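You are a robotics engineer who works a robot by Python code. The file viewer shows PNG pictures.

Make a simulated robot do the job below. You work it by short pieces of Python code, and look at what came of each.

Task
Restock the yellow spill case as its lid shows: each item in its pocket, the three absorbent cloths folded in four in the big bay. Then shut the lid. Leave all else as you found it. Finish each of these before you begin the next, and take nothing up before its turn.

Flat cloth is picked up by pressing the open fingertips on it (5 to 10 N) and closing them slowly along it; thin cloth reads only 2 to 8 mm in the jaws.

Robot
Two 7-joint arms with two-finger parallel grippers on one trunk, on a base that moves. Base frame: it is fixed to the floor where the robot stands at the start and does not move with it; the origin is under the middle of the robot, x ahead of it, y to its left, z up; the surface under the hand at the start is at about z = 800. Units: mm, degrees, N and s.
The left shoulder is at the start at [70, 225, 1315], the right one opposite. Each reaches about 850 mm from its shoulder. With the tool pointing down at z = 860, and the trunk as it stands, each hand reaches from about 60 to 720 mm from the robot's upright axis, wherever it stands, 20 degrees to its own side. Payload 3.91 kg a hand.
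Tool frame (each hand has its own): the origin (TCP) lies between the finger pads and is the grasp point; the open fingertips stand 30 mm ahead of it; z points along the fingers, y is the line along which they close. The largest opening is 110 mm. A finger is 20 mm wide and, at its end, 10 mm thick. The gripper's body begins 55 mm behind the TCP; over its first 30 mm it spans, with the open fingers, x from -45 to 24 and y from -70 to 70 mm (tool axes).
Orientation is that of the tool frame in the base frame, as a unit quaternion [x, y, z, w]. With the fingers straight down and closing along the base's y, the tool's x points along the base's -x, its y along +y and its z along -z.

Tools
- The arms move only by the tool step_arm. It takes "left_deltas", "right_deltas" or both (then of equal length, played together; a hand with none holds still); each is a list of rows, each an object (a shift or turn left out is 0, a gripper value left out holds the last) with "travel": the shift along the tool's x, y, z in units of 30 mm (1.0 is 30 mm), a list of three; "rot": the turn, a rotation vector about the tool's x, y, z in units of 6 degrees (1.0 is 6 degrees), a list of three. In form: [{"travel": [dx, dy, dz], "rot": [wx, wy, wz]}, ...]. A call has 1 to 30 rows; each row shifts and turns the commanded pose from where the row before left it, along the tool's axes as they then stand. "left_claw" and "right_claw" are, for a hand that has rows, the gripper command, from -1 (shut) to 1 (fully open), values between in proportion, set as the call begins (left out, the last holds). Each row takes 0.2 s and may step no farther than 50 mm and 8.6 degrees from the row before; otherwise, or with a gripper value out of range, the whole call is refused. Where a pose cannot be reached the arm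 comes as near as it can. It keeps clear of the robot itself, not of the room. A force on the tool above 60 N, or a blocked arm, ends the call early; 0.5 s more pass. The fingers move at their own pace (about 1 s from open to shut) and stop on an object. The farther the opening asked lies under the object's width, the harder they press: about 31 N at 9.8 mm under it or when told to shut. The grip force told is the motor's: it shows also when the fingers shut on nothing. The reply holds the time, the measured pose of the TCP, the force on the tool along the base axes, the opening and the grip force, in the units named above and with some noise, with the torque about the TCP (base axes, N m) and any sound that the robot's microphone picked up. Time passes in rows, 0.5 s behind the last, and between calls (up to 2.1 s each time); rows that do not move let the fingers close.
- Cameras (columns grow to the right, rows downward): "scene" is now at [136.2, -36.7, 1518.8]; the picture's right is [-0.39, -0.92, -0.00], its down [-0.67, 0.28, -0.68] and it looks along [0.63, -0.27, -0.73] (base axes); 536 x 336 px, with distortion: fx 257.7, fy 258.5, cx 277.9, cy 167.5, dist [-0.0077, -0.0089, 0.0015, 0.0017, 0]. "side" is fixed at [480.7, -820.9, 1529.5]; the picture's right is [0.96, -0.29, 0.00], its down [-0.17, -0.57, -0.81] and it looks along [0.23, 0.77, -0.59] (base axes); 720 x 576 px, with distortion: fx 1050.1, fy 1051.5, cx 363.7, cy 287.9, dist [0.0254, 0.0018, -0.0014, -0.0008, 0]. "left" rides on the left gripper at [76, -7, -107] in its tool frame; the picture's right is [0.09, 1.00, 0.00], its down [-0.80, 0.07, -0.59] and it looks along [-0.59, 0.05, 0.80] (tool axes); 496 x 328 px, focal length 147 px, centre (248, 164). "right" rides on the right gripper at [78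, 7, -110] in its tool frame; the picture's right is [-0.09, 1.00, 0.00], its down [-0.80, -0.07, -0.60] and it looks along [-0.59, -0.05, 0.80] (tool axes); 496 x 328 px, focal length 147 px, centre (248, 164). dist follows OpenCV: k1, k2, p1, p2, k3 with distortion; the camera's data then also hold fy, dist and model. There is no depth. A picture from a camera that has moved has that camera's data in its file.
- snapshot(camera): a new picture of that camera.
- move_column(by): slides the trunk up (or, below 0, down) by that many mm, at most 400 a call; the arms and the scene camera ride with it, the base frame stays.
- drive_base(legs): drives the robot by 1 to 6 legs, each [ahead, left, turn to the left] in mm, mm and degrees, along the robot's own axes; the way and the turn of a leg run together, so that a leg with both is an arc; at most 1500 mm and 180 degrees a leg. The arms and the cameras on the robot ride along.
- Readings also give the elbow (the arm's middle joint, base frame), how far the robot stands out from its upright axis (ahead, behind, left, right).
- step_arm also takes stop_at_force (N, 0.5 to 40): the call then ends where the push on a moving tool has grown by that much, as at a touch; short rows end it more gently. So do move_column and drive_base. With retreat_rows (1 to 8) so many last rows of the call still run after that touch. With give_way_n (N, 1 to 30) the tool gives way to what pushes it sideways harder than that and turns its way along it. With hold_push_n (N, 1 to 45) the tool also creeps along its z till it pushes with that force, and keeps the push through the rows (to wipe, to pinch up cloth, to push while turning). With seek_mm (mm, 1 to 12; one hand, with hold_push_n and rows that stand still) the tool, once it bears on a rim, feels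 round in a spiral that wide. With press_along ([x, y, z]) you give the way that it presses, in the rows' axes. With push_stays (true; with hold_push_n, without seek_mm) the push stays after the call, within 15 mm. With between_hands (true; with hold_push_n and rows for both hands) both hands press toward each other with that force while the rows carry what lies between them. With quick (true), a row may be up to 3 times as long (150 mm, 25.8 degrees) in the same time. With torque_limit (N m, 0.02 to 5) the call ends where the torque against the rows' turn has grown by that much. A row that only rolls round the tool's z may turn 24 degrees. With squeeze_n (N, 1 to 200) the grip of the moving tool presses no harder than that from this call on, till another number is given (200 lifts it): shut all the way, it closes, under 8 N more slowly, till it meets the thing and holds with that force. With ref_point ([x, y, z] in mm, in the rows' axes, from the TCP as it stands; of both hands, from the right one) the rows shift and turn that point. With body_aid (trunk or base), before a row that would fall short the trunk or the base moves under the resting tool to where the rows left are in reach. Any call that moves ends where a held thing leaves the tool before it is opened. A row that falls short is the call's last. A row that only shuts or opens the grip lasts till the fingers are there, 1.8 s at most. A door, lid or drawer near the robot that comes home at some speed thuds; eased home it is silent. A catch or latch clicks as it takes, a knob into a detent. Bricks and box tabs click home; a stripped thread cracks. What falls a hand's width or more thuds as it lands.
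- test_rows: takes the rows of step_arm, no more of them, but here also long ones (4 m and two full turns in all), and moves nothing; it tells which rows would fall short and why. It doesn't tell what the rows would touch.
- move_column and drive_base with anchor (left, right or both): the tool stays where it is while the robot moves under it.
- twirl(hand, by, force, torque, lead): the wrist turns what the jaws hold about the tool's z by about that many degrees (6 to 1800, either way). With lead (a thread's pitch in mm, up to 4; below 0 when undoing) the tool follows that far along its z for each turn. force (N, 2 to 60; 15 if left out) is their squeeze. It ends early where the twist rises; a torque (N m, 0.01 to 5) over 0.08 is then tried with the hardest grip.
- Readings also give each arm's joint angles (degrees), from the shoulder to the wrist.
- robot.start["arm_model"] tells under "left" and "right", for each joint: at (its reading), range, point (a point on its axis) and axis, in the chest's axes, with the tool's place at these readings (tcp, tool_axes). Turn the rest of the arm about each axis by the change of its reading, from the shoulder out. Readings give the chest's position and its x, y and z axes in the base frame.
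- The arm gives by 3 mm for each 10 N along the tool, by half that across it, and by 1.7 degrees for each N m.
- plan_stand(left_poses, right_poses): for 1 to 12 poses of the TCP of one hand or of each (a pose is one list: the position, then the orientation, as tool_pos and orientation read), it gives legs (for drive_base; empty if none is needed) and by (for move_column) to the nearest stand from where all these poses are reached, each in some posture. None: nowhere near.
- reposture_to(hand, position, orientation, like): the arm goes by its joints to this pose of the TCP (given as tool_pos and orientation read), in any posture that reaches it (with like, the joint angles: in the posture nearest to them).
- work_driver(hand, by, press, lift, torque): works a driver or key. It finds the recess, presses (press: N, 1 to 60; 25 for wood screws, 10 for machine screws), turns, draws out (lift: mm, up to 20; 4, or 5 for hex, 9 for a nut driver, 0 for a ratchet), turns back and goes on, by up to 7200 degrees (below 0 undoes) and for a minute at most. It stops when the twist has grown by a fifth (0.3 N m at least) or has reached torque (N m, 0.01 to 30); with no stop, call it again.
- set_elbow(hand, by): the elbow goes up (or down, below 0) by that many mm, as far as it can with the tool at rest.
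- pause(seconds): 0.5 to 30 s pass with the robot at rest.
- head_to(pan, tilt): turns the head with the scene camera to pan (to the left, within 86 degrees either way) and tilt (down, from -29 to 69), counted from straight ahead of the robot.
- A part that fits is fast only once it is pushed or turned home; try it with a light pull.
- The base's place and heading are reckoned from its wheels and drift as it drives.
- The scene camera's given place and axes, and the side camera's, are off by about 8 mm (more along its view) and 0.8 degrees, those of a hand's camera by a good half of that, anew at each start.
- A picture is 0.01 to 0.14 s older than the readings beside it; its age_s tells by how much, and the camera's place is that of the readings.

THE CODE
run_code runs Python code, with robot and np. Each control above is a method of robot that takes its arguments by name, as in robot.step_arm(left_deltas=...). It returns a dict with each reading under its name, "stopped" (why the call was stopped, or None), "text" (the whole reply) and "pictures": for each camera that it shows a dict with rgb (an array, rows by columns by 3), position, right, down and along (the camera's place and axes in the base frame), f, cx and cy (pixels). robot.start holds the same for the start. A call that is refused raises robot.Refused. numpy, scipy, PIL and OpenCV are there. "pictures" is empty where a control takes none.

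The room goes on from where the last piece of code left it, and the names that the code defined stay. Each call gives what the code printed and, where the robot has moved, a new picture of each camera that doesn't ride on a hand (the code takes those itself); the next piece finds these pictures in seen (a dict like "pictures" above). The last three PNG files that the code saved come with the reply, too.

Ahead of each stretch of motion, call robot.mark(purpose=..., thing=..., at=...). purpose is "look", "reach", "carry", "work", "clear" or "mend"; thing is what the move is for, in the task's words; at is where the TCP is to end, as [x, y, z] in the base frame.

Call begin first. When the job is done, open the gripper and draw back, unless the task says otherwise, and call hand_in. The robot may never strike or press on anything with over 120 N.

Request:
begin()

```text
The code runs in /workdir/runs/start0.
t: 0.0
left_tool_pos: [512.1, 0.5, 1218.9]
left_orientation: [0.001, 1.0, 0.0, 0.0]
left_wrist_force: [0.0, 0.0, 0.0]
left_moment: [0.0, 0.0, 0.0]
left_grip_width: 109.9
left_grip_force: 0.0
left_joint angles: [128.7, 3.8, -115.3, 77.4, -77.9, 42.1, 159.3]
left_elbow: [310.0, 227.0, 1496.0]
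right_tool_pos: [412.2, -440.0, 1159.6]
right_orientation: [0.0, 1.0, 0.001, -0.001]
right_wrist_force: [0.0, 0.0, 0.0]
right_moment: [0.0, 0.0, 0.0]
right_grip_width: 109.9
right_grip_force: 0.0
right_joint angles: [-8.8, 134.6, -3.9, 109.0, -58.8, 36.1, 121.5]
right_elbow: [122.0, -440.0, 1519.0]
trunk travel left (down, up): [-810.0, 130.0]
robot x, y, heading: [0.4, -2.2, -0.1]
stands out: [560.0, 260.0, 300.0, 520.0]
chest position: [5.0, -2.5, 1315.2]
chest axes: [[1.0, 0.0, -0.0038], [0.0, 1.0, 0.0019], [0.0038, -0.0019, 1.0]]
head pan, tilt: [-22.8, 46.6]
at 0 s; pictures: scene, side
```

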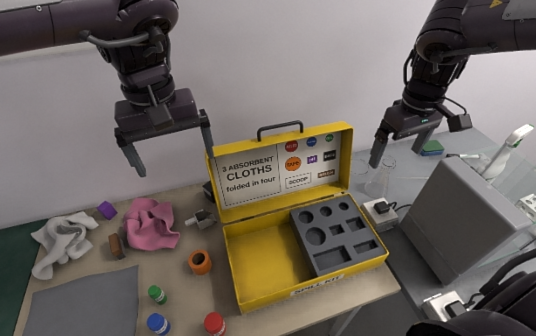

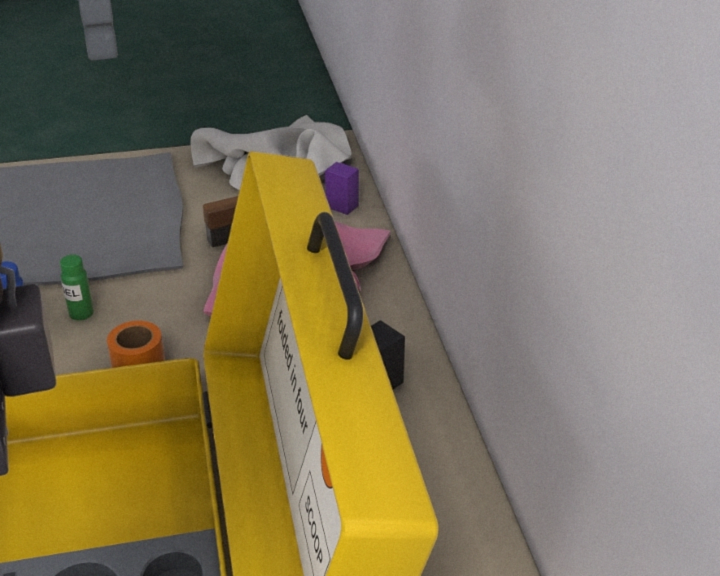

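```python
import numpy as np, cv2
from PIL import Image
print(robot.start.keys())
print(robot.start['text'] if 'text' in robot.start else '')
def save(p,name,s=1,crop=None):
    im=Image.fromarray(p['rgb'])
    if crop: im=im.crop(crop)
    im=im.resize((int(im.width*s),int(im.height*s)),Image.LANCZOS)
    im.save(name)
P=robot.start['pictures']
for k,v in P.items(): print(k,{a:b for a,b in v.items() if a!='rgb'})
save(P['scene'],'a.png',3)
l=robot.snapshot(camera='left'); r=robot.snapshot(camera='right')
print(l.keys())
save(l['pictures']['left'],'b.png',2.5); save(r['pictures']['right'],'c.png',2.5)
print(robot.start['arm_model'])
```

```text
dict_keys(['stopped', 'text', 't', 'left_tool_pos', 'left_orientation', 'left_wrist_force', 'left_moment', 'left_grip_width', 'left_grip_force', 'left_joint angles', 'left_elbow', 'right_tool_pos', 'right_orientation', 'right_wrist_force', 'right_moment', 'right_grip_width', 'right_grip_force', 'right_joint angles', 'right_elbow', 'trunk travel left (down, up)', 'robot x, y, heading', 'stands out', 'chest position', 'chest axes', 'head pan, tilt', 'pictures', 'arm_model'])
t: 0.0
left_tool_pos: [512.1, 0.5, 1218.9]
left_orientation: [0.001, 1.0, 0.0, 0.0]
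left_wrist_force: [0.0, 0.0, 0.0]
left_moment: [0.0, 0.0, 0.0]
left_grip_width: 109.9
left_grip_force: 0.0
left_joint angles: [128.7, 3.8, -115.3, 77.4, -77.9, 42.1, 159.3]
left_elbow: [310.0, 227.0, 1496.0]
right_tool_pos: [412.2, -440.0, 1159.6]
right_orientation: [0.0, 1.0, 0.001, -0.001]
right_wrist_force: [0.0, 0.0, 0.0]
right_moment: [0.0, 0.0, 0.0]
right_grip_width: 109.9
right_grip_force: 0.0
right_joint angles: [-8.8, 134.6, -3.9, 109.0, -58.8, 36.1, 121.5]
right_elbow: [122.0, -440.0, 1519.0]
trunk travel left (down, up): [-810.0, 130.0]
robot x, y, heading: [0.4, -2.2, -0.1]
stands out: [560.0, 260.0, 300.0, 520.0]
chest position: [5.0, -2.5, 1315.2]
chest axes: [[1.0, 0.0, -0.0038], [0.0, 1.0, 0.0019], [0.0038, -0.0019, 1.0]]
head pan, tilt: [-22.8, 46.6]
scene {'position': array([ 136.2,  -36.7, 1518.8]), 'right': array([-3.882e-01, -9.216e-01, -2.000e-04]), 'down': array([-0.6718,  0.2831, -0.6845]), 'along': array([ 0.6309, -0.2655, -0.729 ]), 'f': 257.7, 'cx': 277.9, 'cy': 167.5, 'fy': 258.5, 'dist': array([-0.0077, -0.0089,  0.0015,  0.0017,  0.    ]), 'model': 'radial', 'age_s': 0.093}
right {'position': array([ 335.1, -433.4, 1269.4]), 'right': array([0.0881, 0.9961, 0.0019]), 'down': array([ 0.8015, -0.072 ,  0.5938]), 'along': array([ 0.5915, -0.0507, -0.8047]), 'f': 147.1, 'cx': 248.0, 'cy': 164.0, 'age_s': 0.085}
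left {'position': array([ 436.8,   -5.4, 1326.5]), 'right': array([-8.630e-02,  9.962e-01,  1.000e-04]), 'down': array([0.8014, 0.0694, 0.5942]), 'along': array([ 0.5919,  0.0514, -0.8043]), 'f': 147.1, 'cx': 248.0, 'cy': 164.0, 'age_s': 0.086}
side {'position': array([ 480.7, -820.9, 1529.5]), 'right': array([ 0.9569, -0.2903,  0.    ]), 'down': array([-0.1722, -0.5675, -0.8052]), 'along': array([ 0.2337,  0.7705, -0.593 ]), 'f': 1050.1, 'cx': 363.7, 'cy': 287.9, 'fy': 1051.5, 'dist': array([ 0.0254,  0.0018, -0.0014, -0.0008,  0.    ]), 'model': 'radial', 'age_s': 0.097}
dict_keys(['stopped', 'text', 'taken', 'pictures'])
{'left': {'at': [128.66, 3.83, -115.26, 77.39, -77.93, 42.15, 159.29], 'range': [[-66.0, 170.0], [-23.0, 147.0], [-147.0, 147.0], [2.0, 144.0], [-84.0, 84.0], [-115.0, 115.0], [-172.0, 172.0]], 'point': [[65.0, 157.5, 0.2], [65.0, 227.5, 0.0], [134.9, 233.6, 56.4], [304.3, 229.8, 182.0], [454.0, -11.8, 153.1], [501.5, 5.7, 97.7], [501.9, 5.5, 42.7]], 'axis': [[0.0, -1.0, 0.0019], [-0.6276, 0.0015, 0.7785], [-0.7768, -0.068, -0.6261], [0.5454, 0.4245, -0.7227], [-0.6893, -0.2635, -0.6749], [-0.3523, 0.9359, -0.0056], [-0.0069, 0.0034, 1.0]], 'slides': [False, False, False, False, False, False, False], 'tcp': [502.8, 5.1, -92.3], 'tool_axes': [[-1.0, 0.0014, -0.0069], [0.0014, 1.0, -0.0033], [0.0069, -0.0034, -1.0]]}, 'right': {'at': [-8.81, 134.56, -3.9, 109.01, -58.82, 36.11, 121.48], 'range': [[-66.0, 170.0], [-23.0, 147.0], [-147.0, 147.0], [2.0, 144.0], [-84.0, 84.0], [-115.0, 115.0], [-172.0, 172.0]], 'point': [[65.0, -152.5, 0.7], [65.0, -222.5, 0.9], [74.4, -286.5, 63.4], [116.0, -436.9, 205.5], [378.5, -397.6, 99.8], [402.0, -435.3, 39.4], [402.4, -435.4, -15.6]], 'axis': [[0.0, -1.0, 0.0019], [-0.9888, 0.0003, 0.1495], [0.1049, -0.7112, 0.6951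], [0.1734, 0.7013, 0.6914], [0.418, -0.6881, 0.5931], [0.8527, 0.5224, 0.005], [0.0067, -0.0014, -1.0]], 'slides': [False, False, False, False, False, False, False], 'tcp': [403.3, -435.6, -150.6], 'tool_axes': [[-1.0, -0.0001, -0.0067], [-0.0001, 1.0, -0.0014], [0.0067, -0.0014, -1.0]]}}
at 0 s; pictures: a.png, b.png, c.png
```

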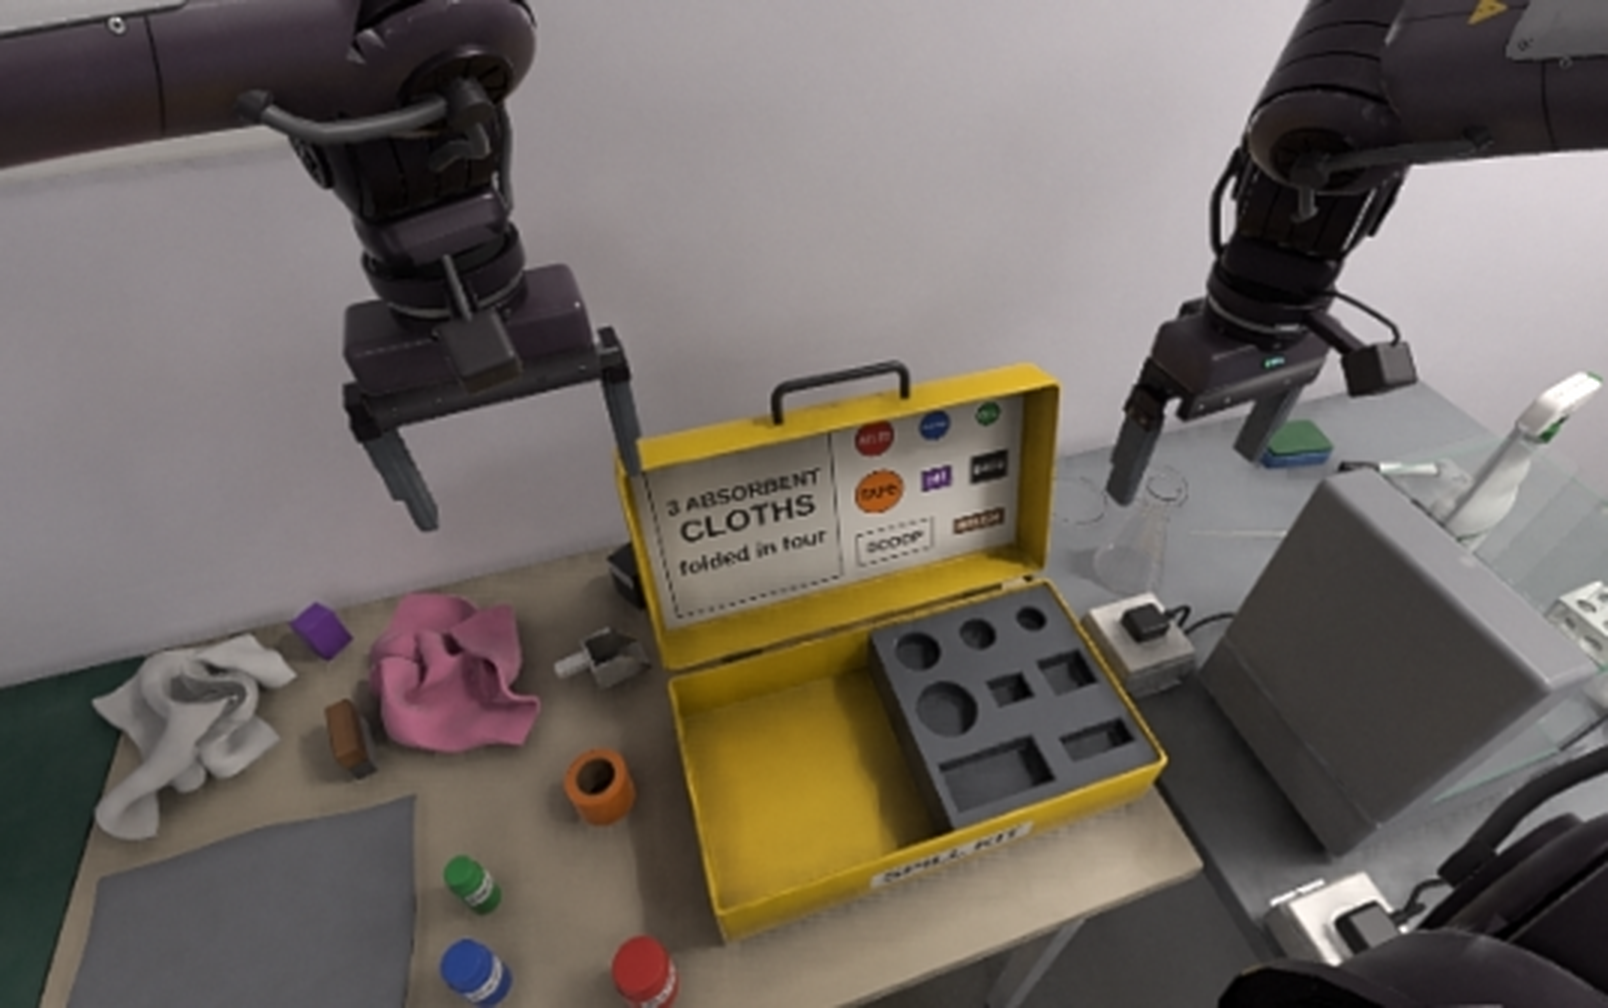

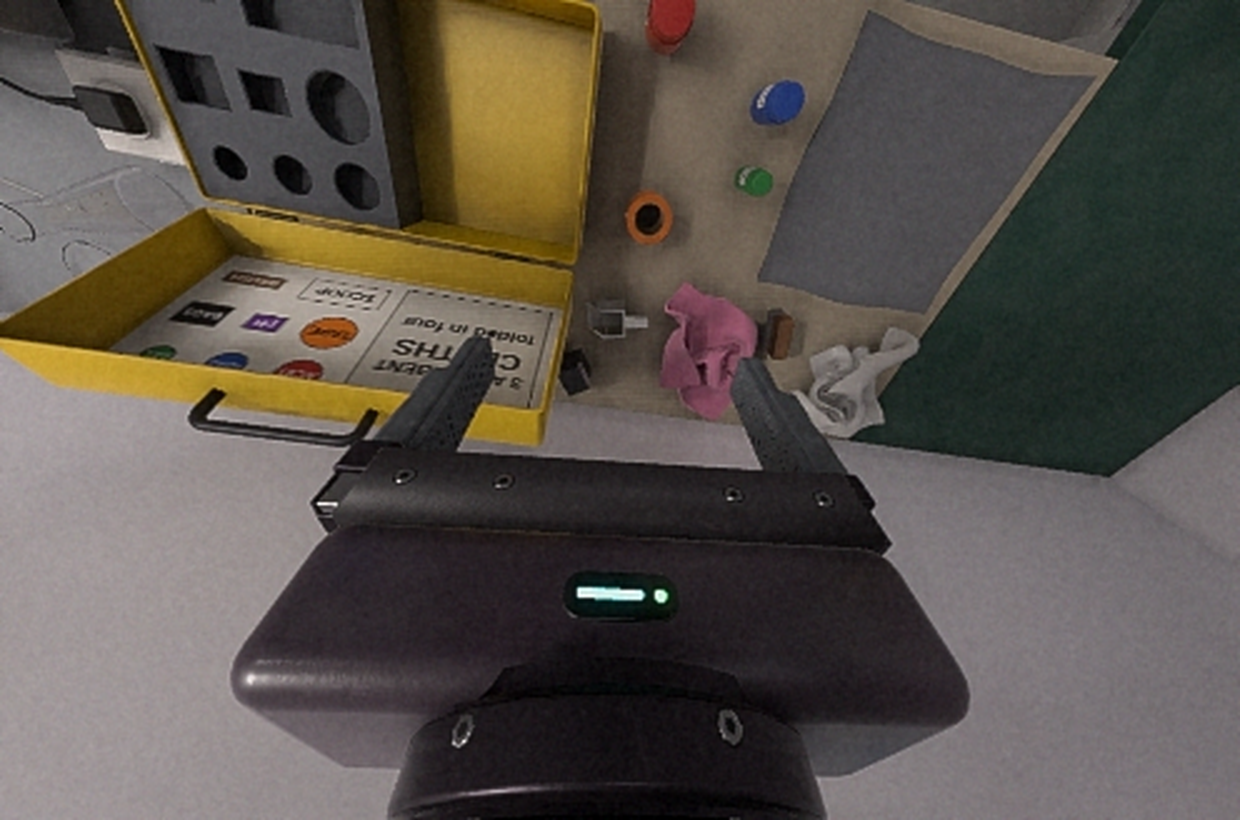

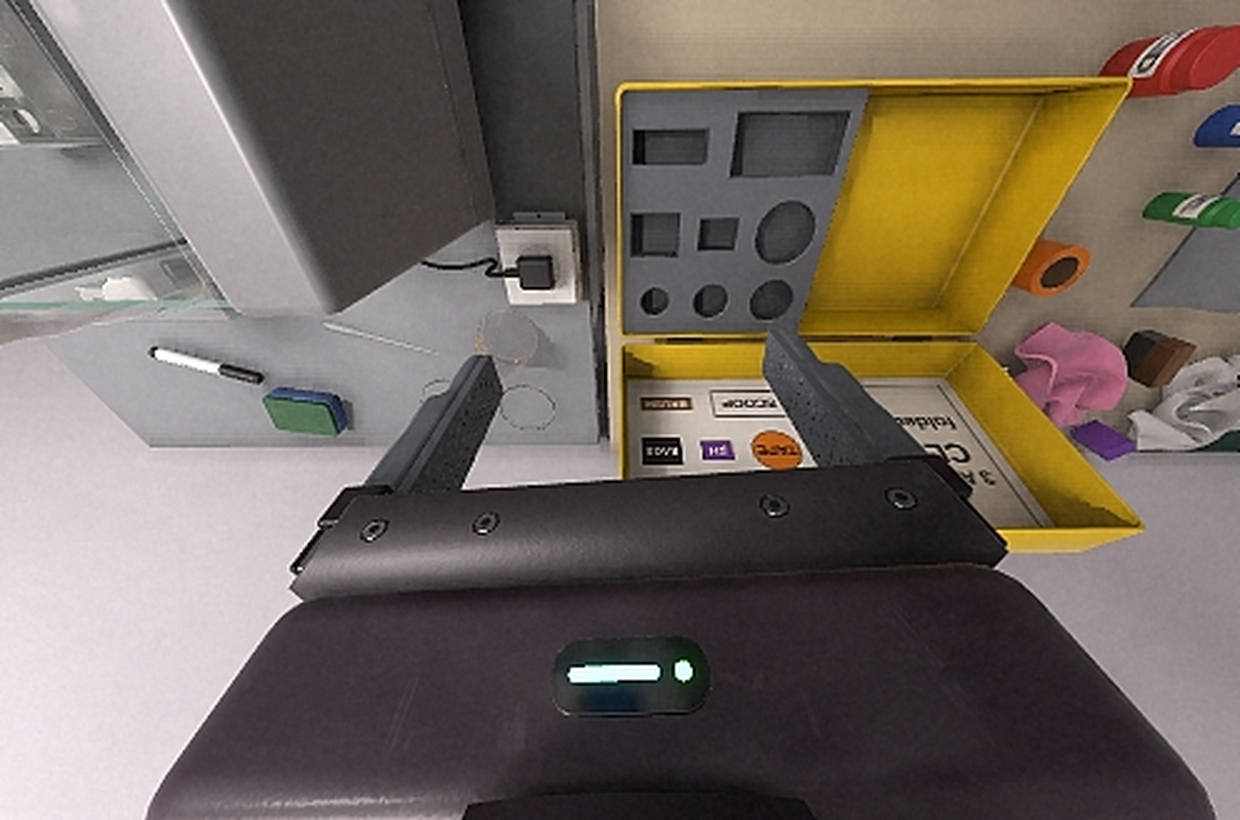

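```python
from scipy.spatial.transform import Rotation as Rot
def snap(c,n=1):
    ps=[robot.snapshot(camera=c)['pictures'][c] for i in range(n)]
    p=dict(ps[-1]); p['rgb']=np.mean([q['rgb'].astype(float) for q in ps],0).round().astype(np.uint8)
    return p
def K(p): return np.array([[p['f'],0,p['cx']],[0,p.get('fy',p['f']),p['cy']],[0,0,1.]])
def Rm(p): return np.array([p['right'],p['down'],p['along']],float)
def ray(p,uv):
    u=cv2.undistortPoints(np.array(uv,float).reshape(-1,1,2),K(p),np.array(p.get('dist',np.zeros(5)),float)).reshape(-1,2)
    d=np.c_[u,np.ones(len(u))]@Rm(p)
    return d/np.linalg.norm(d,axis=1)[:,None]
def hit(p,uv,z):
    d=ray(p,uv); o=np.array(p['position'],float)
    r=o+d*((z-o[2])/d[:,2])[:,None]
    return r[0] if np.ndim(uv)==1 else r
def proj(p,X):
    X=np.array(X,float); c=(X.reshape(-1,3)-p['position'])@Rm(p).T
    u,_=cv2.projectPoints(c,np.zeros(3),np.zeros(3),K(p),np.array(p.get('dist',np.zeros(5)),float))
    u=u.reshape(-1,2)
    return u[0] if X.ndim==1 else u
def tri(*obs):
    A=np.zeros((3,3));b=np.zeros(3)
    for p,uv in obs:
        d=ray(p,uv)[0];M=np.eye(3)-np.outer(d,d);A+=M;b+=M@np.array(p['position'],float)
    X=np.linalg.solve(A,b)
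    return X.round(1),[np.round(proj(p,X)-uv,1) for p,uv in obs]
S0=snap('scene',6); SD0=snap('side',4); L0=snap('left',6); R0=snap('right',6)
robot.mark(purpose='look',thing='items and cloths on the table',at=[512,0,1219])
r=robot.head_to(pan=15,tilt=58)
S1=snap('scene',6)
print(r['text'])
save(S1,'a.png',3); save(S0,'b.png',6,(190,110,400,320)); save(SD0,'c.png',2)
```

```text
t: 1.4
left_tool_pos: [512.0, 0.6, 1218.9]
left_orientation: [0.001, 1.0, 0.001, -0.001]
left_wrist_force: [0.1, 0.0, 0.0]
left_moment: [-0.12, 0.01, 0.03]
left_grip_width: 109.9
left_grip_force: 0.0
left_joint angles: [128.7, 3.8, -115.3, 77.3, -78.0, 42.2, 159.2]
left_elbow: [310.0, 227.0, 1496.0]
right_tool_pos: [412.0, -439.9, 1159.5]
right_orientation: [0.0, 1.0, 0.002, -0.001]
right_wrist_force: [0.5, -0.1, 0.4]
right_moment: [0.01, 0.07, -0.01]
right_grip_width: 109.9
right_grip_force: 0.1
right_joint angles: [-8.8, 134.5, -3.9, 109.0, -58.9, 36.2, 121.4]
right_elbow: [122.0, -440.0, 1519.0]
trunk travel left (down, up): [-810.0, 130.0]
robot x, y, heading: [0.4, -2.2, -0.1]
stands out: [560.0, 260.0, 300.0, 520.0]
chest position: [5.0, -2.5, 1315.2]
chest axes: [[1.0, 0.0, -0.0038], [0.0, 1.0, 0.0019], [0.0038, -0.0019, 1.0]]
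head pan, tilt: [14.9, 58.1]
at 1 s; pictures: scene, side, a.png, b.png, c.png
```

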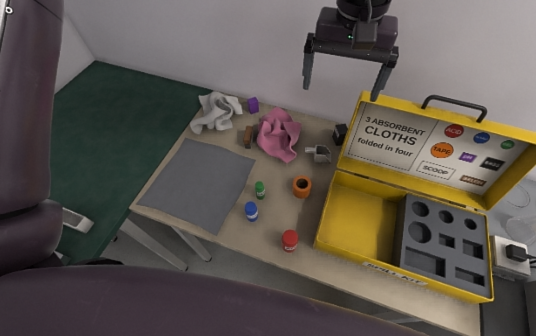

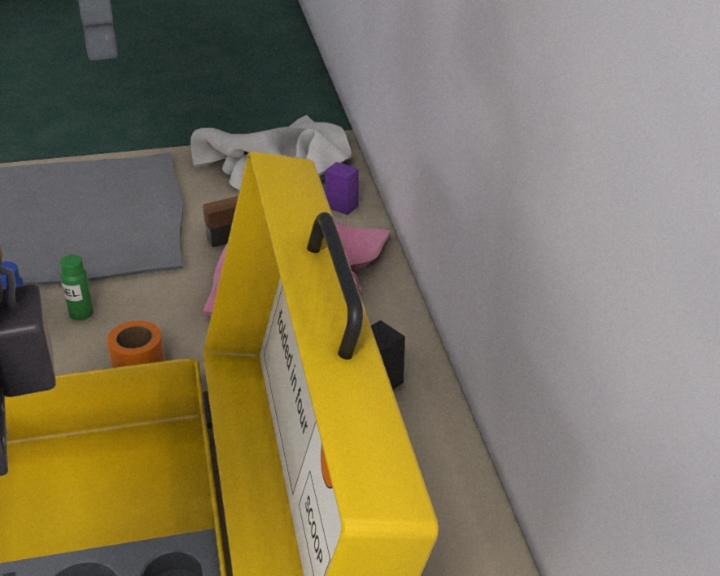

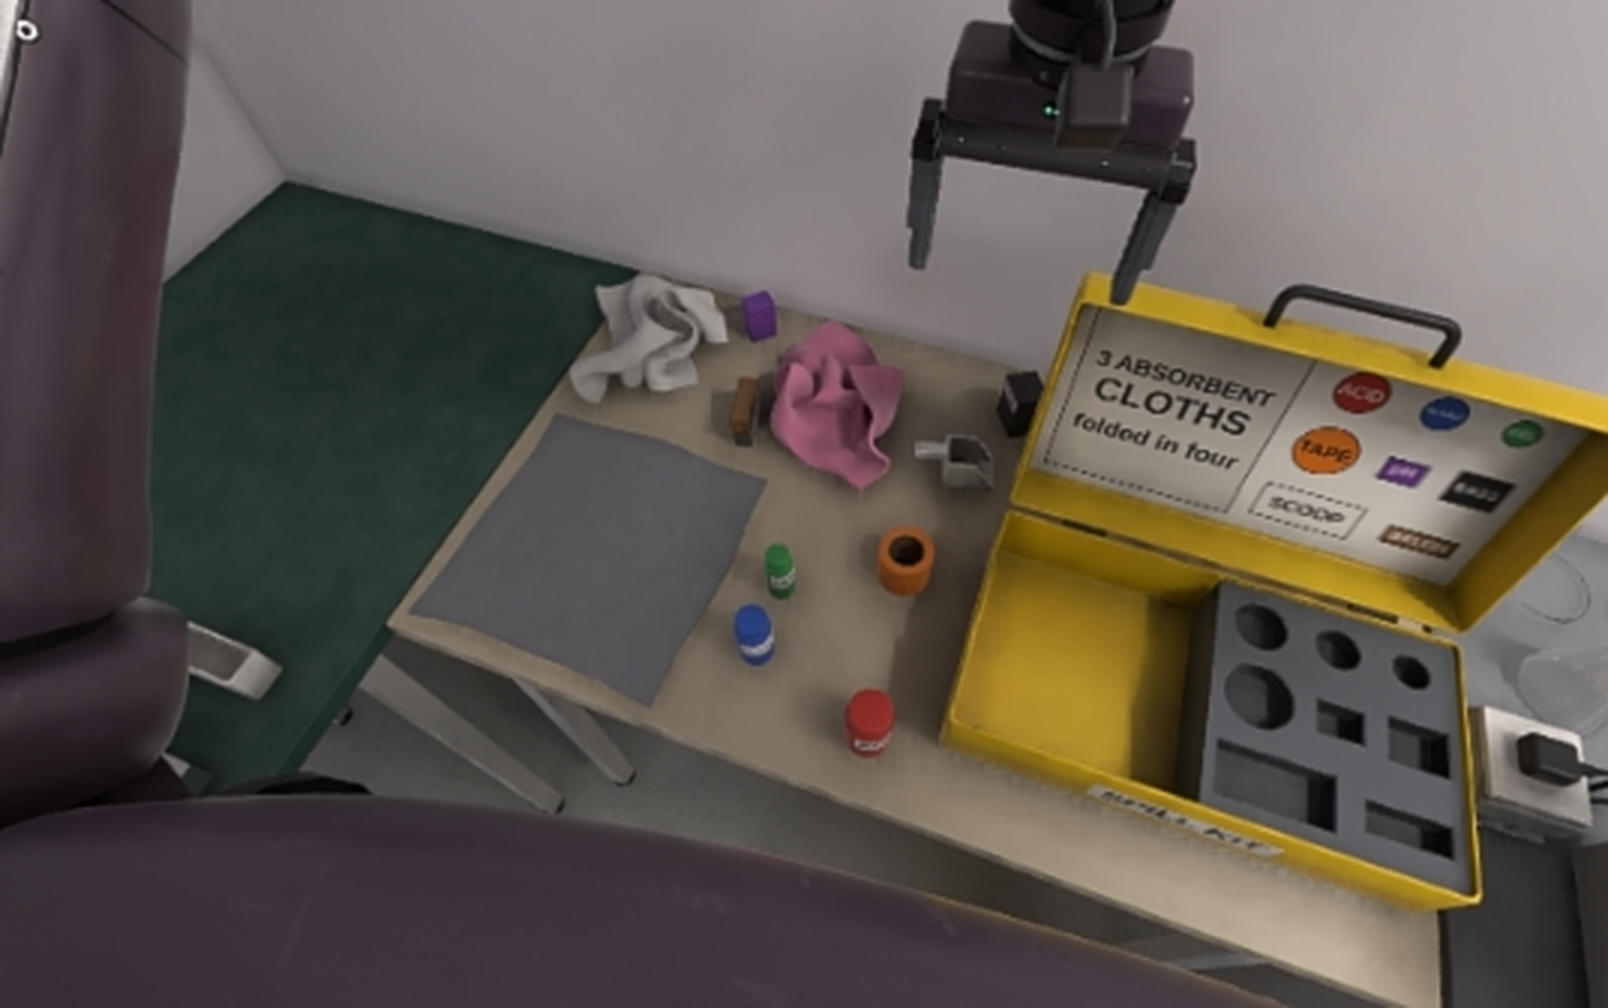

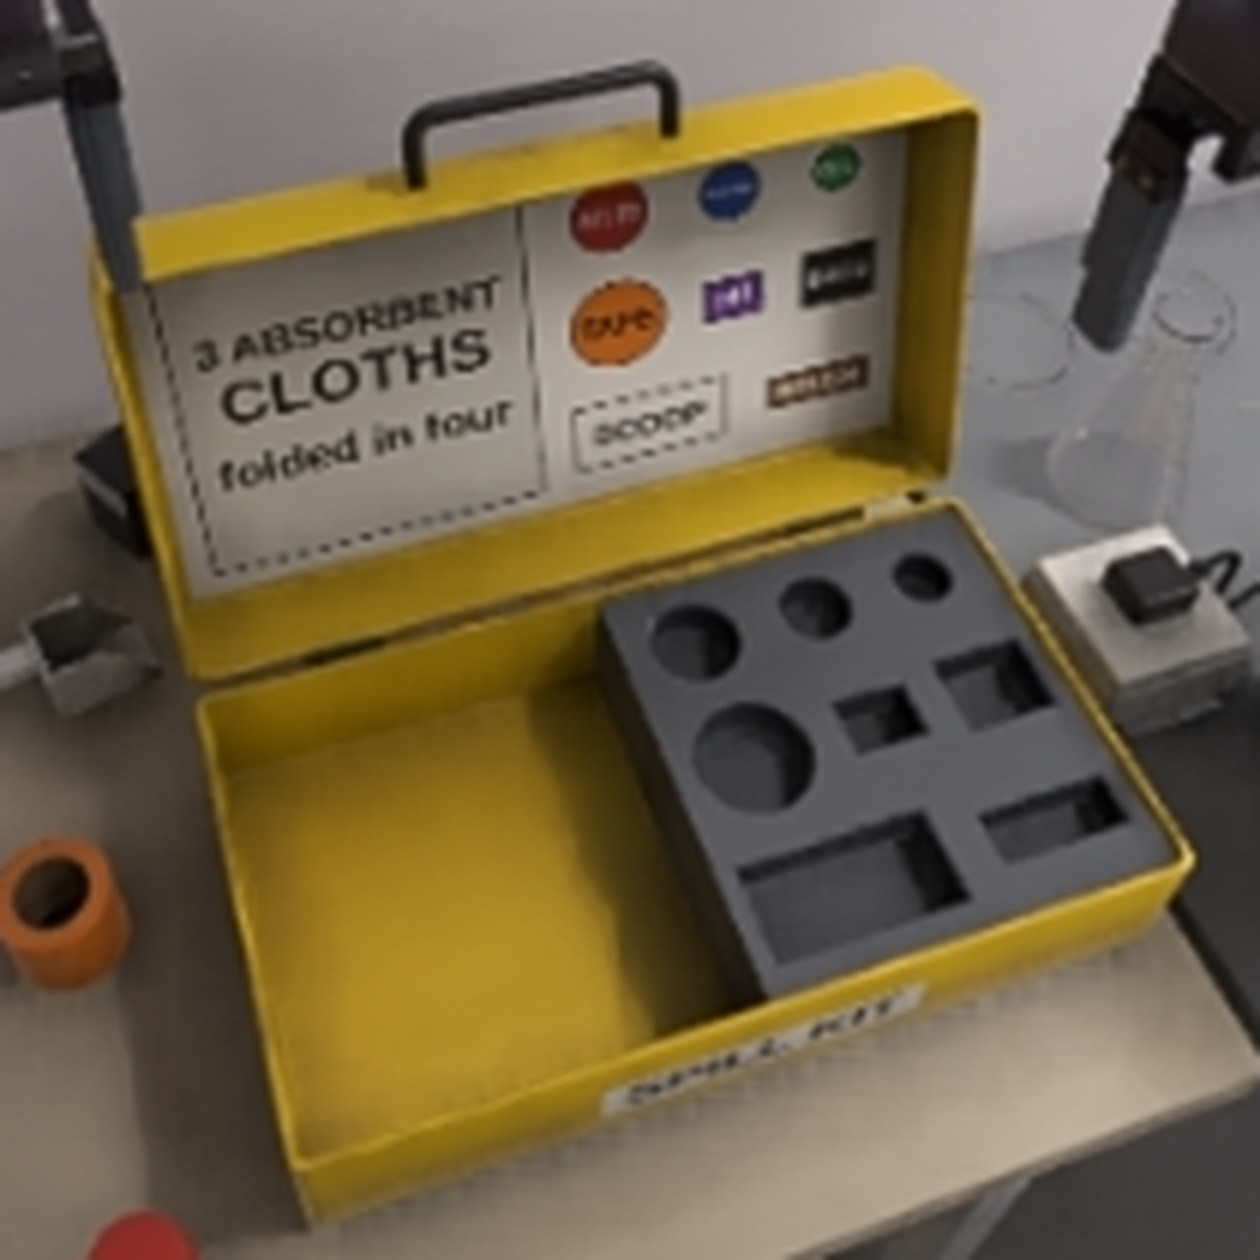

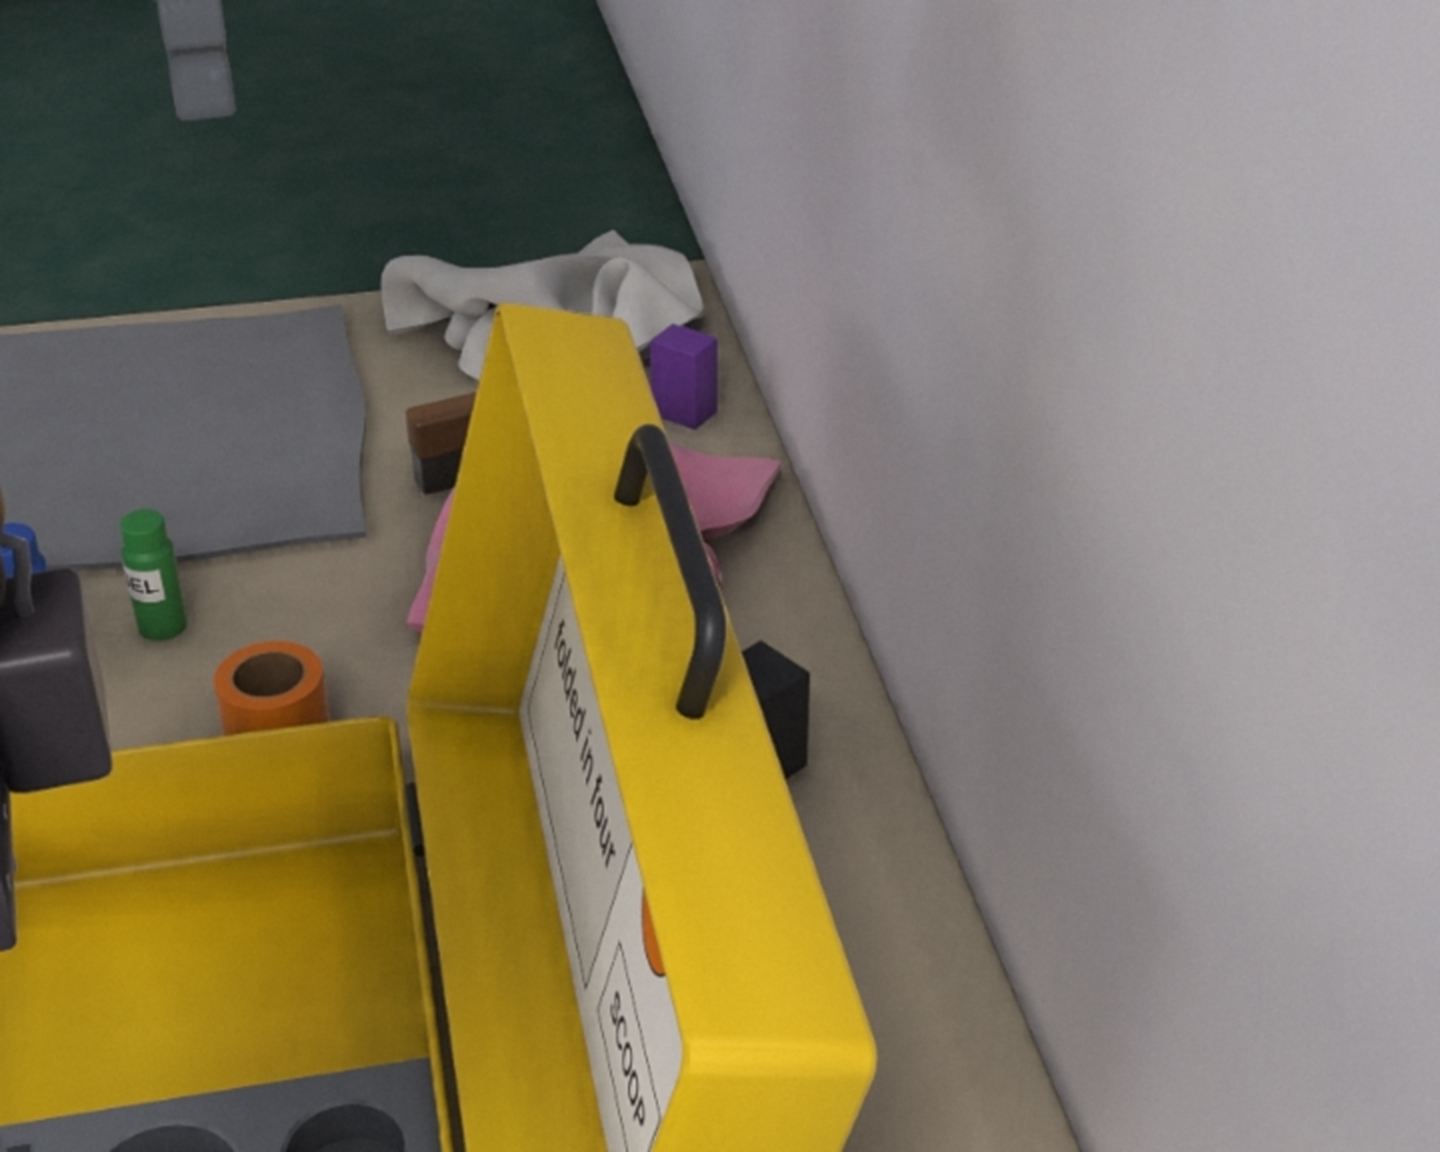

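```python
def ortho(p,z,xr,yr,s=1.5,grid=50,name=None):
    # up = +x, left = +y
    H=int((xr[1]-xr[0])*s);W=int((yr[1]-yr[0])*s)
    xs=xr[1]-(np.arange(H)+.5)/s; ys=yr[1]-(np.arange(W)+.5)/s
    X,Y=np.meshgrid(xs,ys,indexing='ij')
    Q=np.stack([X,Y,np.full_like(X,z)],-1).reshape(-1,3)
    c=(Q-p['position'])@Rm(p).T
    x=c[:,0]/c[:,2];y=c[:,1]/c[:,2];d=np.array(p.get('dist',np.zeros(5)),float);r2=x*x+y*y
    k=1+d[0]*r2+d[1]*r2*r2
    xd=x*k+2*d[2]*x*y+d[3]*(r2+2*x*x); yd=y*k+d[2]*(r2+2*y*y)+2*d[3]*x*y
    u=p['f']*xd+p['cx'];v=p.get('fy',p['f'])*yd+p['cy']; u[(c[:,2]<0)|(r2>5)]=-99
    im=cv2.remap(p['rgb'],u.reshape(H,W).astype(np.float32),v.reshape(H,W).astype(np.float32),cv2.INTER_CUBIC)
    if grid:
        ov=im.copy()
        for gx in range(int(np.ceil(xr[0]/grid))*grid,int(xr[1])+1,grid):
            a=int(round((xr[1]-gx)*s));cv2.line(ov,(0,a),(W,a),(0,255,255),1)
        for gy in range(int(np.ceil(yr[0]/grid))*grid,int(yr[1])+1,grid):
            a=int(round((yr[1]-gy)*s));cv2.line(ov,(a,0),(a,H),(0,255,255),1)
        im=cv2.addWeighted(im,.75,ov,.25,0)
        for gx in range(int(np.ceil(xr[0]/grid))*grid,int(xr[1])+1,grid):
            a=int(round((xr[1]-gx)*s));cv2.putText(im,str(gx),(2,a-2),0,.42,(255,255,0),1,cv2.LINE_AA)
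        for gy in range(int(np.ceil(yr[0]/grid))*grid,int(yr[1])+1,grid):
            a=int(round((yr[1]-gy)*s));cv2.putText(im,str(gy),(a+2,12),0,.42,(255,255,0),1,cv2.LINE_AA)
    if name: Image.fromarray(im).save(name)
    return im
ortho(S1,800,(200,900),(-550,600),1.3,name='a.png')
ortho(L0,800,(200,900),(-550,600),1.3,name='b.png')
ortho(R0,860,(300,720),(-520,0),2.6,name='c.png')
print('tape',tri((S1,(906/3-.33,549/3-.33)),(L0,(649/2.5-.3,218/2.5-.3)),(R0,(1059/2.5-.3,271/2.5-.3)),(SD0,(269/2-.25,674/2-.25))))
print('green',tri((S1,(777/3-.33,553/3-.33)),(L0,(760/2.5-.3,182/2.5-.3)),(SD0,(143/2-.25,521/2-.25))))
print('blue',tri((S1,(751/3-.33,618/3-.33)),(L0,(787/2.5-.3,98/2.5-.3))))
print('red',tri((S1,(871/3-.33,708/3-.33)),(L0,(673/2.5-.3,10/2.5-.3))))
print('cloth corner',tri((S1,(767/3-.33,481/3-.33)),(L0,(759/2.5-.3,277/2.5-.3)),(R0,(1130/2.5-.3,305/2.5-.3)),(SD0,(365/2-.25,533/2-.25))))
print('pocket small',tri((S1,(1410/3-.33,671/3-.33)),(L0,(230/2.5-.3,162/2.5-.3)),(R0,(654/2.5-.3,301/2.5-.3))))
print('pocket tape',tri((S1,(1259/3-.33,696/3-.33)),(L0,(338/2.5-.3,106/2.5-.3)),(R0,(784/2.5-.3,232/2.5-.3))))
print('case corner back left',tri((S1,(1008/3-.33,511/3-.33)),(L0,(577/2.5-.3,262/2.5-.3)),(R0,(979/2.5-.3,334/2.5-.3)),(SD0,(392/2-.25,718/2-.25))))
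print('case corner front left',tri((S1,(947/3-.33,719/3-.33)),(L0,(598/2.5-.3,8/2.5-.3)),(R0,(1130/2.5-.3,80/2.5-.3))))
print('lid top left',tri((S1,(1078/3-.33,300/3-.33)),(L0,(547/2.5-.3,412/2.5-.3)),(R0,(1143/2.5-.3,527/2.5-.3)),(SD0,(500/2-.25,305/2-.25))))
```

```text
tape (array([497.2,  40.2, 850.6]), [array([ 1.7, -3.3]), array([ 2.7, -3.7]), array([-0.7,  0.9]), array([-0.7,  5.3])])
green (array([449.4, 151.6, 877.5]), [array([ 2.5, -3.8]), array([ 4.9, -4.5]), array([1.2, 7.5])])
blue (array([388.2, 166.7, 826.5]), [array([0.9, 0.6]), array([1.1, 0.4])])
red (array([335.5,  37.8, 824.5]), [array([0.9, 0.3]), array([1.1, 0.2])])
cloth corner (array([565.4, 205.5, 808.6]), [array([ 1.6, -3.5]), array([ 2.8, -2. ]), array([-0.4,  0.5]), array([-2.7,  7.4])])
pocket small (array([ 486.1, -410.1,  855.5]), [array([ 1.2, -2.7]), array([ 1.5, -2.5]), array([-0.8, -0.2])])
pocket tape (array([ 426.6, -277.6,  860.8]), [array([ 0.7, -2.8]), array([ 1. , -4.1]), array([-1.6,  0.7])])
case corner back left (array([548.1, -43. , 879. ]), [array([ 0.8, -4.1]), array([ 1.2, -2.7]), array([-0.9, -0.5]), array([-1.5,  3.4])])
case corner front left (array([337. , -26. , 870.5]), [array([ 1.6, -3. ]), array([ 3.4, -7.9]), array([-6. ,  3.2])])
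lid top left (array([ 611.9,  -47.6, 1090.9]), [array([ 1.1, -5.7]), array([ 0.6, -1.8]), array([-0.2, -1.5]), array([-3.4,  7.1])])
at 1 s; pictures: a.png, b.png, c.png
```

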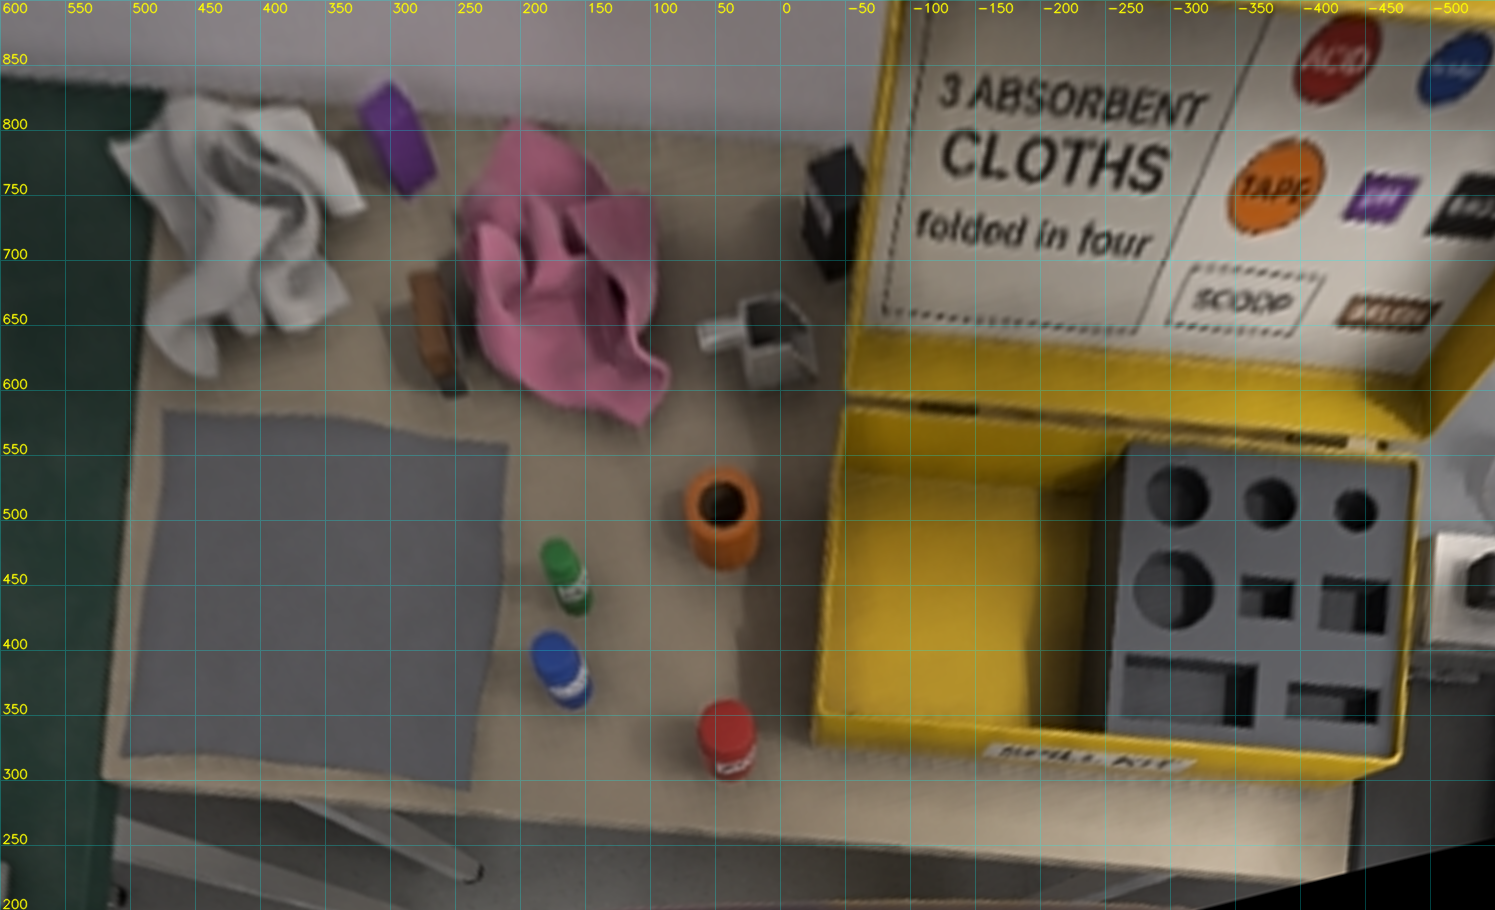

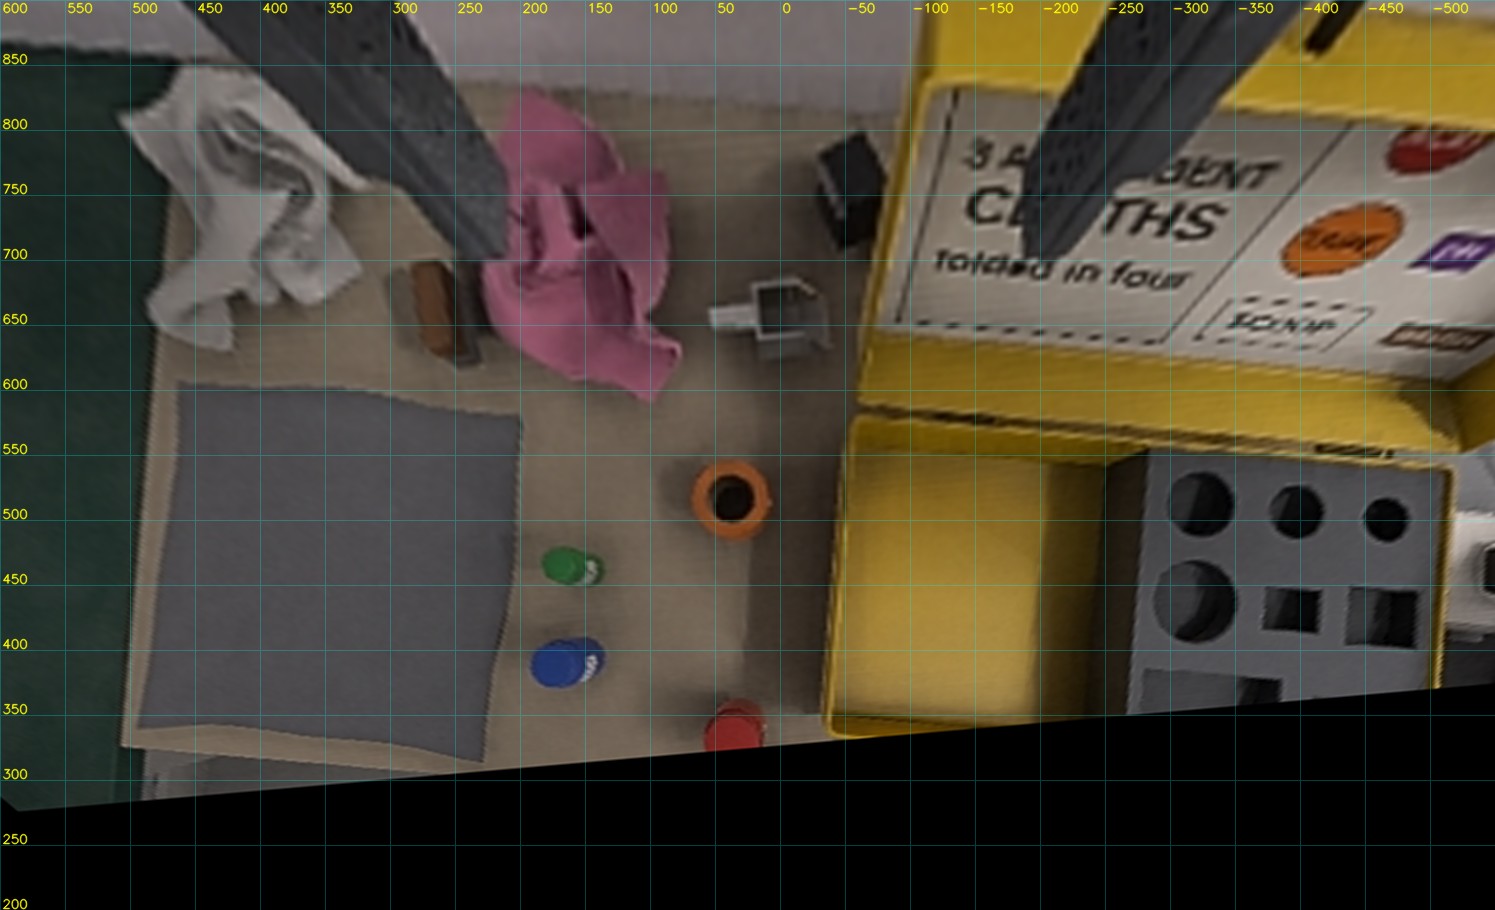

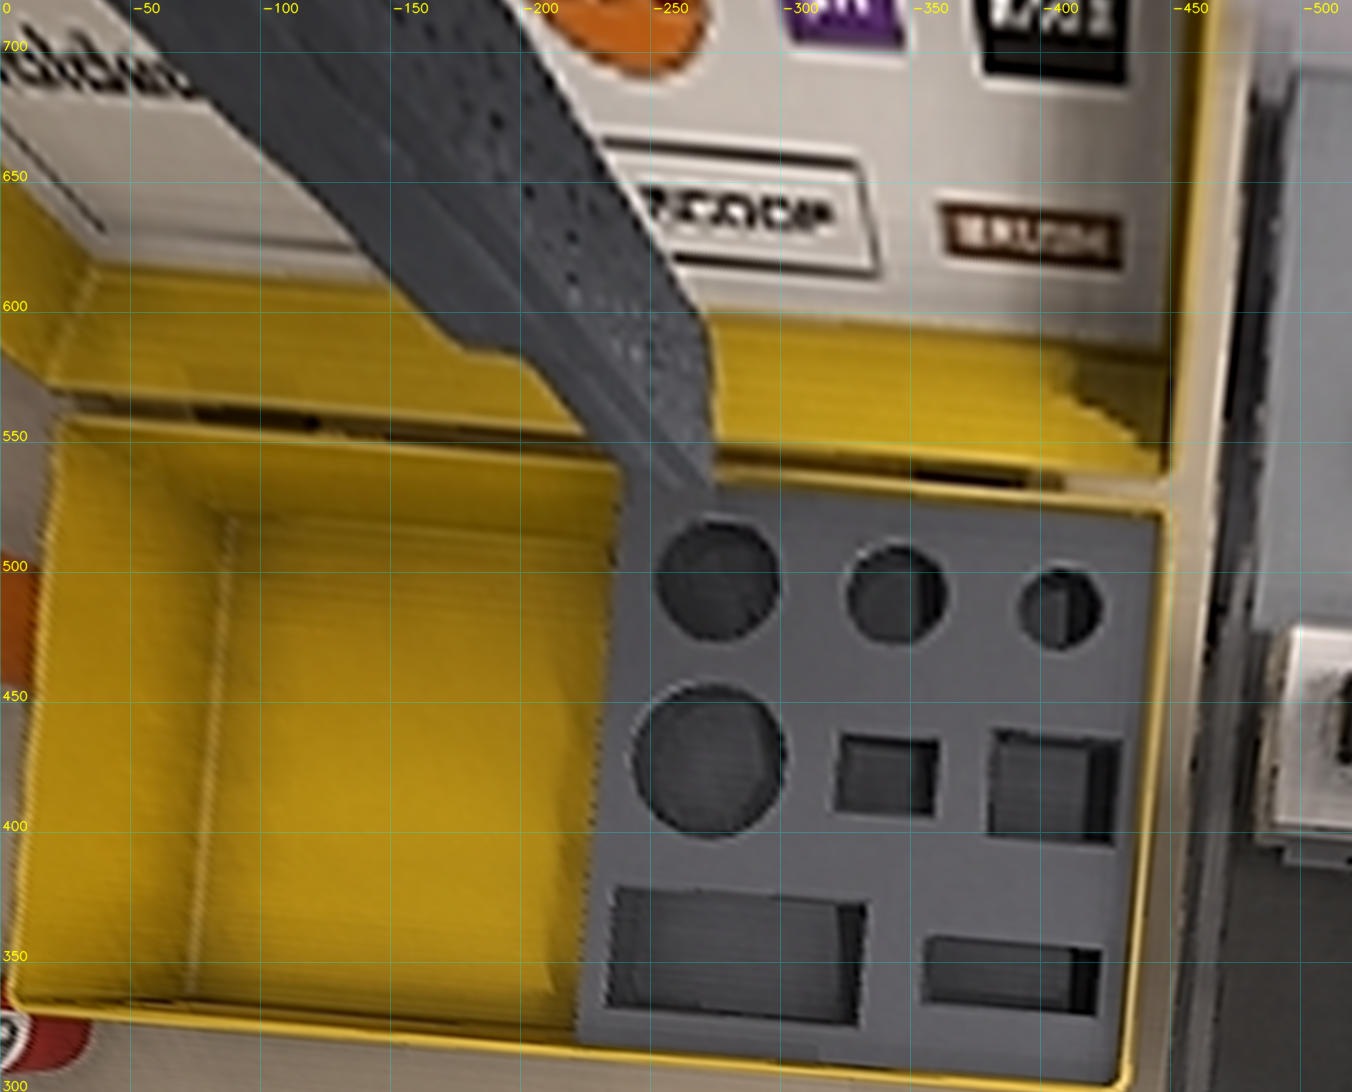

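```python
ST={'r':r}
def pose(h,r=None):
    r=r or ST['r']
    return np.array(r[h+'_tool_pos'],float),Rot.from_quat(r[h+'_orientation']).as_matrix()
def zoom(p,box,s,name=None,pts=None,lines=None,gain=1.0,ticks=10):
    x0,y0,x1,y1=[int(v) for v in box]
    M=np.array([[s,0,-x0*s],[0,s,-y0*s]],float)
    im=cv2.warpAffine(p['rgb'],M,(int((x1-x0)*s),int((y1-y0)*s)),flags=cv2.INTER_CUBIC)
    if gain!=1: im=(255*(im/255.)**(1/gain)).astype(np.uint8)
    f=lambda u:(int(round((u[0]-x0)*s)),int(round((u[1]-y0)*s)))
    if ticks:
        for x in range(-(-x0//ticks)*ticks,x1,ticks):
            cv2.line(im,f((x,y0)),(f((x,y0))[0],8),(255,255,0),1);cv2.putText(im,str(x),(f((x,y0))[0]+2,20),0,.4,(255,255,0),1,cv2.LINE_AA)
        for y in range(-(-y0//ticks)*ticks,y1,ticks):
            cv2.line(im,f((x0,y)),(8,f((x0,y))[1]),(255,255,0),1);cv2.putText(im,str(y),(10,f((x0,y))[1]+4),0,.4,(255,255,0),1,cv2.LINE_AA)
    if lines is not None:
        for L in lines: cv2.polylines(im,[np.array([f(u) for u in L])],False,(0,255,0),1,cv2.LINE_AA)
    if pts is not None:
        for u in pts: cv2.circle(im,f(u),2,(255,0,0),-1)
    if name: Image.fromarray(im).save(name)
    return im
def fingerlines(p,h,w=110,r=None):
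    t,R=pose(h,r);out=[]
    for s in(1,-1):
        a=s*w/2;b=s*(w/2+10)
        out.append(proj(p,np.array([[10,a,-30],[10,a,30],[-10,a,30],[-10,a,-30]])@R.T+t))
        out.append(proj(p,np.array([[10,a,30],[10,b,30],[10,b,0]])@R.T+t))
    return out
zoom(R0,(110,110,410,250),5,'a.png',lines=fingerlines(R0,'right'),gain=1.4)
zoom(L0,(110,110,410,250),5,'b.png',lines=fingerlines(L0,'left'),gain=1.4)
zoom(S0,(90,90,460,200),4,'c.png',lines=fingerlines(S0,'left')+fingerlines(S0,'right'),gain=1.4,ticks=20)
print(hit(S1,[(200,107),(72,265),(130,208),(97,61)],800))
AM=robot.start['arm_model']
def fk(h,q,full=False):
    m=AM[h];R=np.eye(3);t=np.zeros(3);pts=[];ax=[]
    for i in range(7):
        a=np.array(m['axis'][i]);a=a/np.linalg.norm(a);c=np.array(m['point'][i])
        pts.append(R@c+t);ax.append(R@a)
        Ri=Rot.from_rotvec(a*np.radians(q[i]-m['at'][i])).as_matrix()
        t=t+R@(c-Ri@c);R=R@Ri
    p=R@np.array(m['tcp'])+t;Rt=R@np.array(m['tool_axes']).T
    return (p,Rt,np.array(pts),np.array(ax)) if full else (p,Rt)
print(fk('right',r['right_joint angles']))
```

```text
[[ 731.08997588  483.0639674   800.        ]
 [ 118.30350141  578.56749861  800.        ]
 [ 301.52778194  515.72871472  800.        ]
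 [ 876.1208165  1042.6545754   800.        ]]
(array([ 402.90917927, -435.45318791, -150.72909869]), array([[-1.00000877e+00, -3.99988611e-04,  5.21549395e-03],
       [-3.88766969e-04,  1.00000084e+00,  3.55120552e-04],
       [-5.21576685e-03,  3.53701261e-04, -1.00000976e+00]]))
at 1 s; pictures: a.png, b.png, c.png
```

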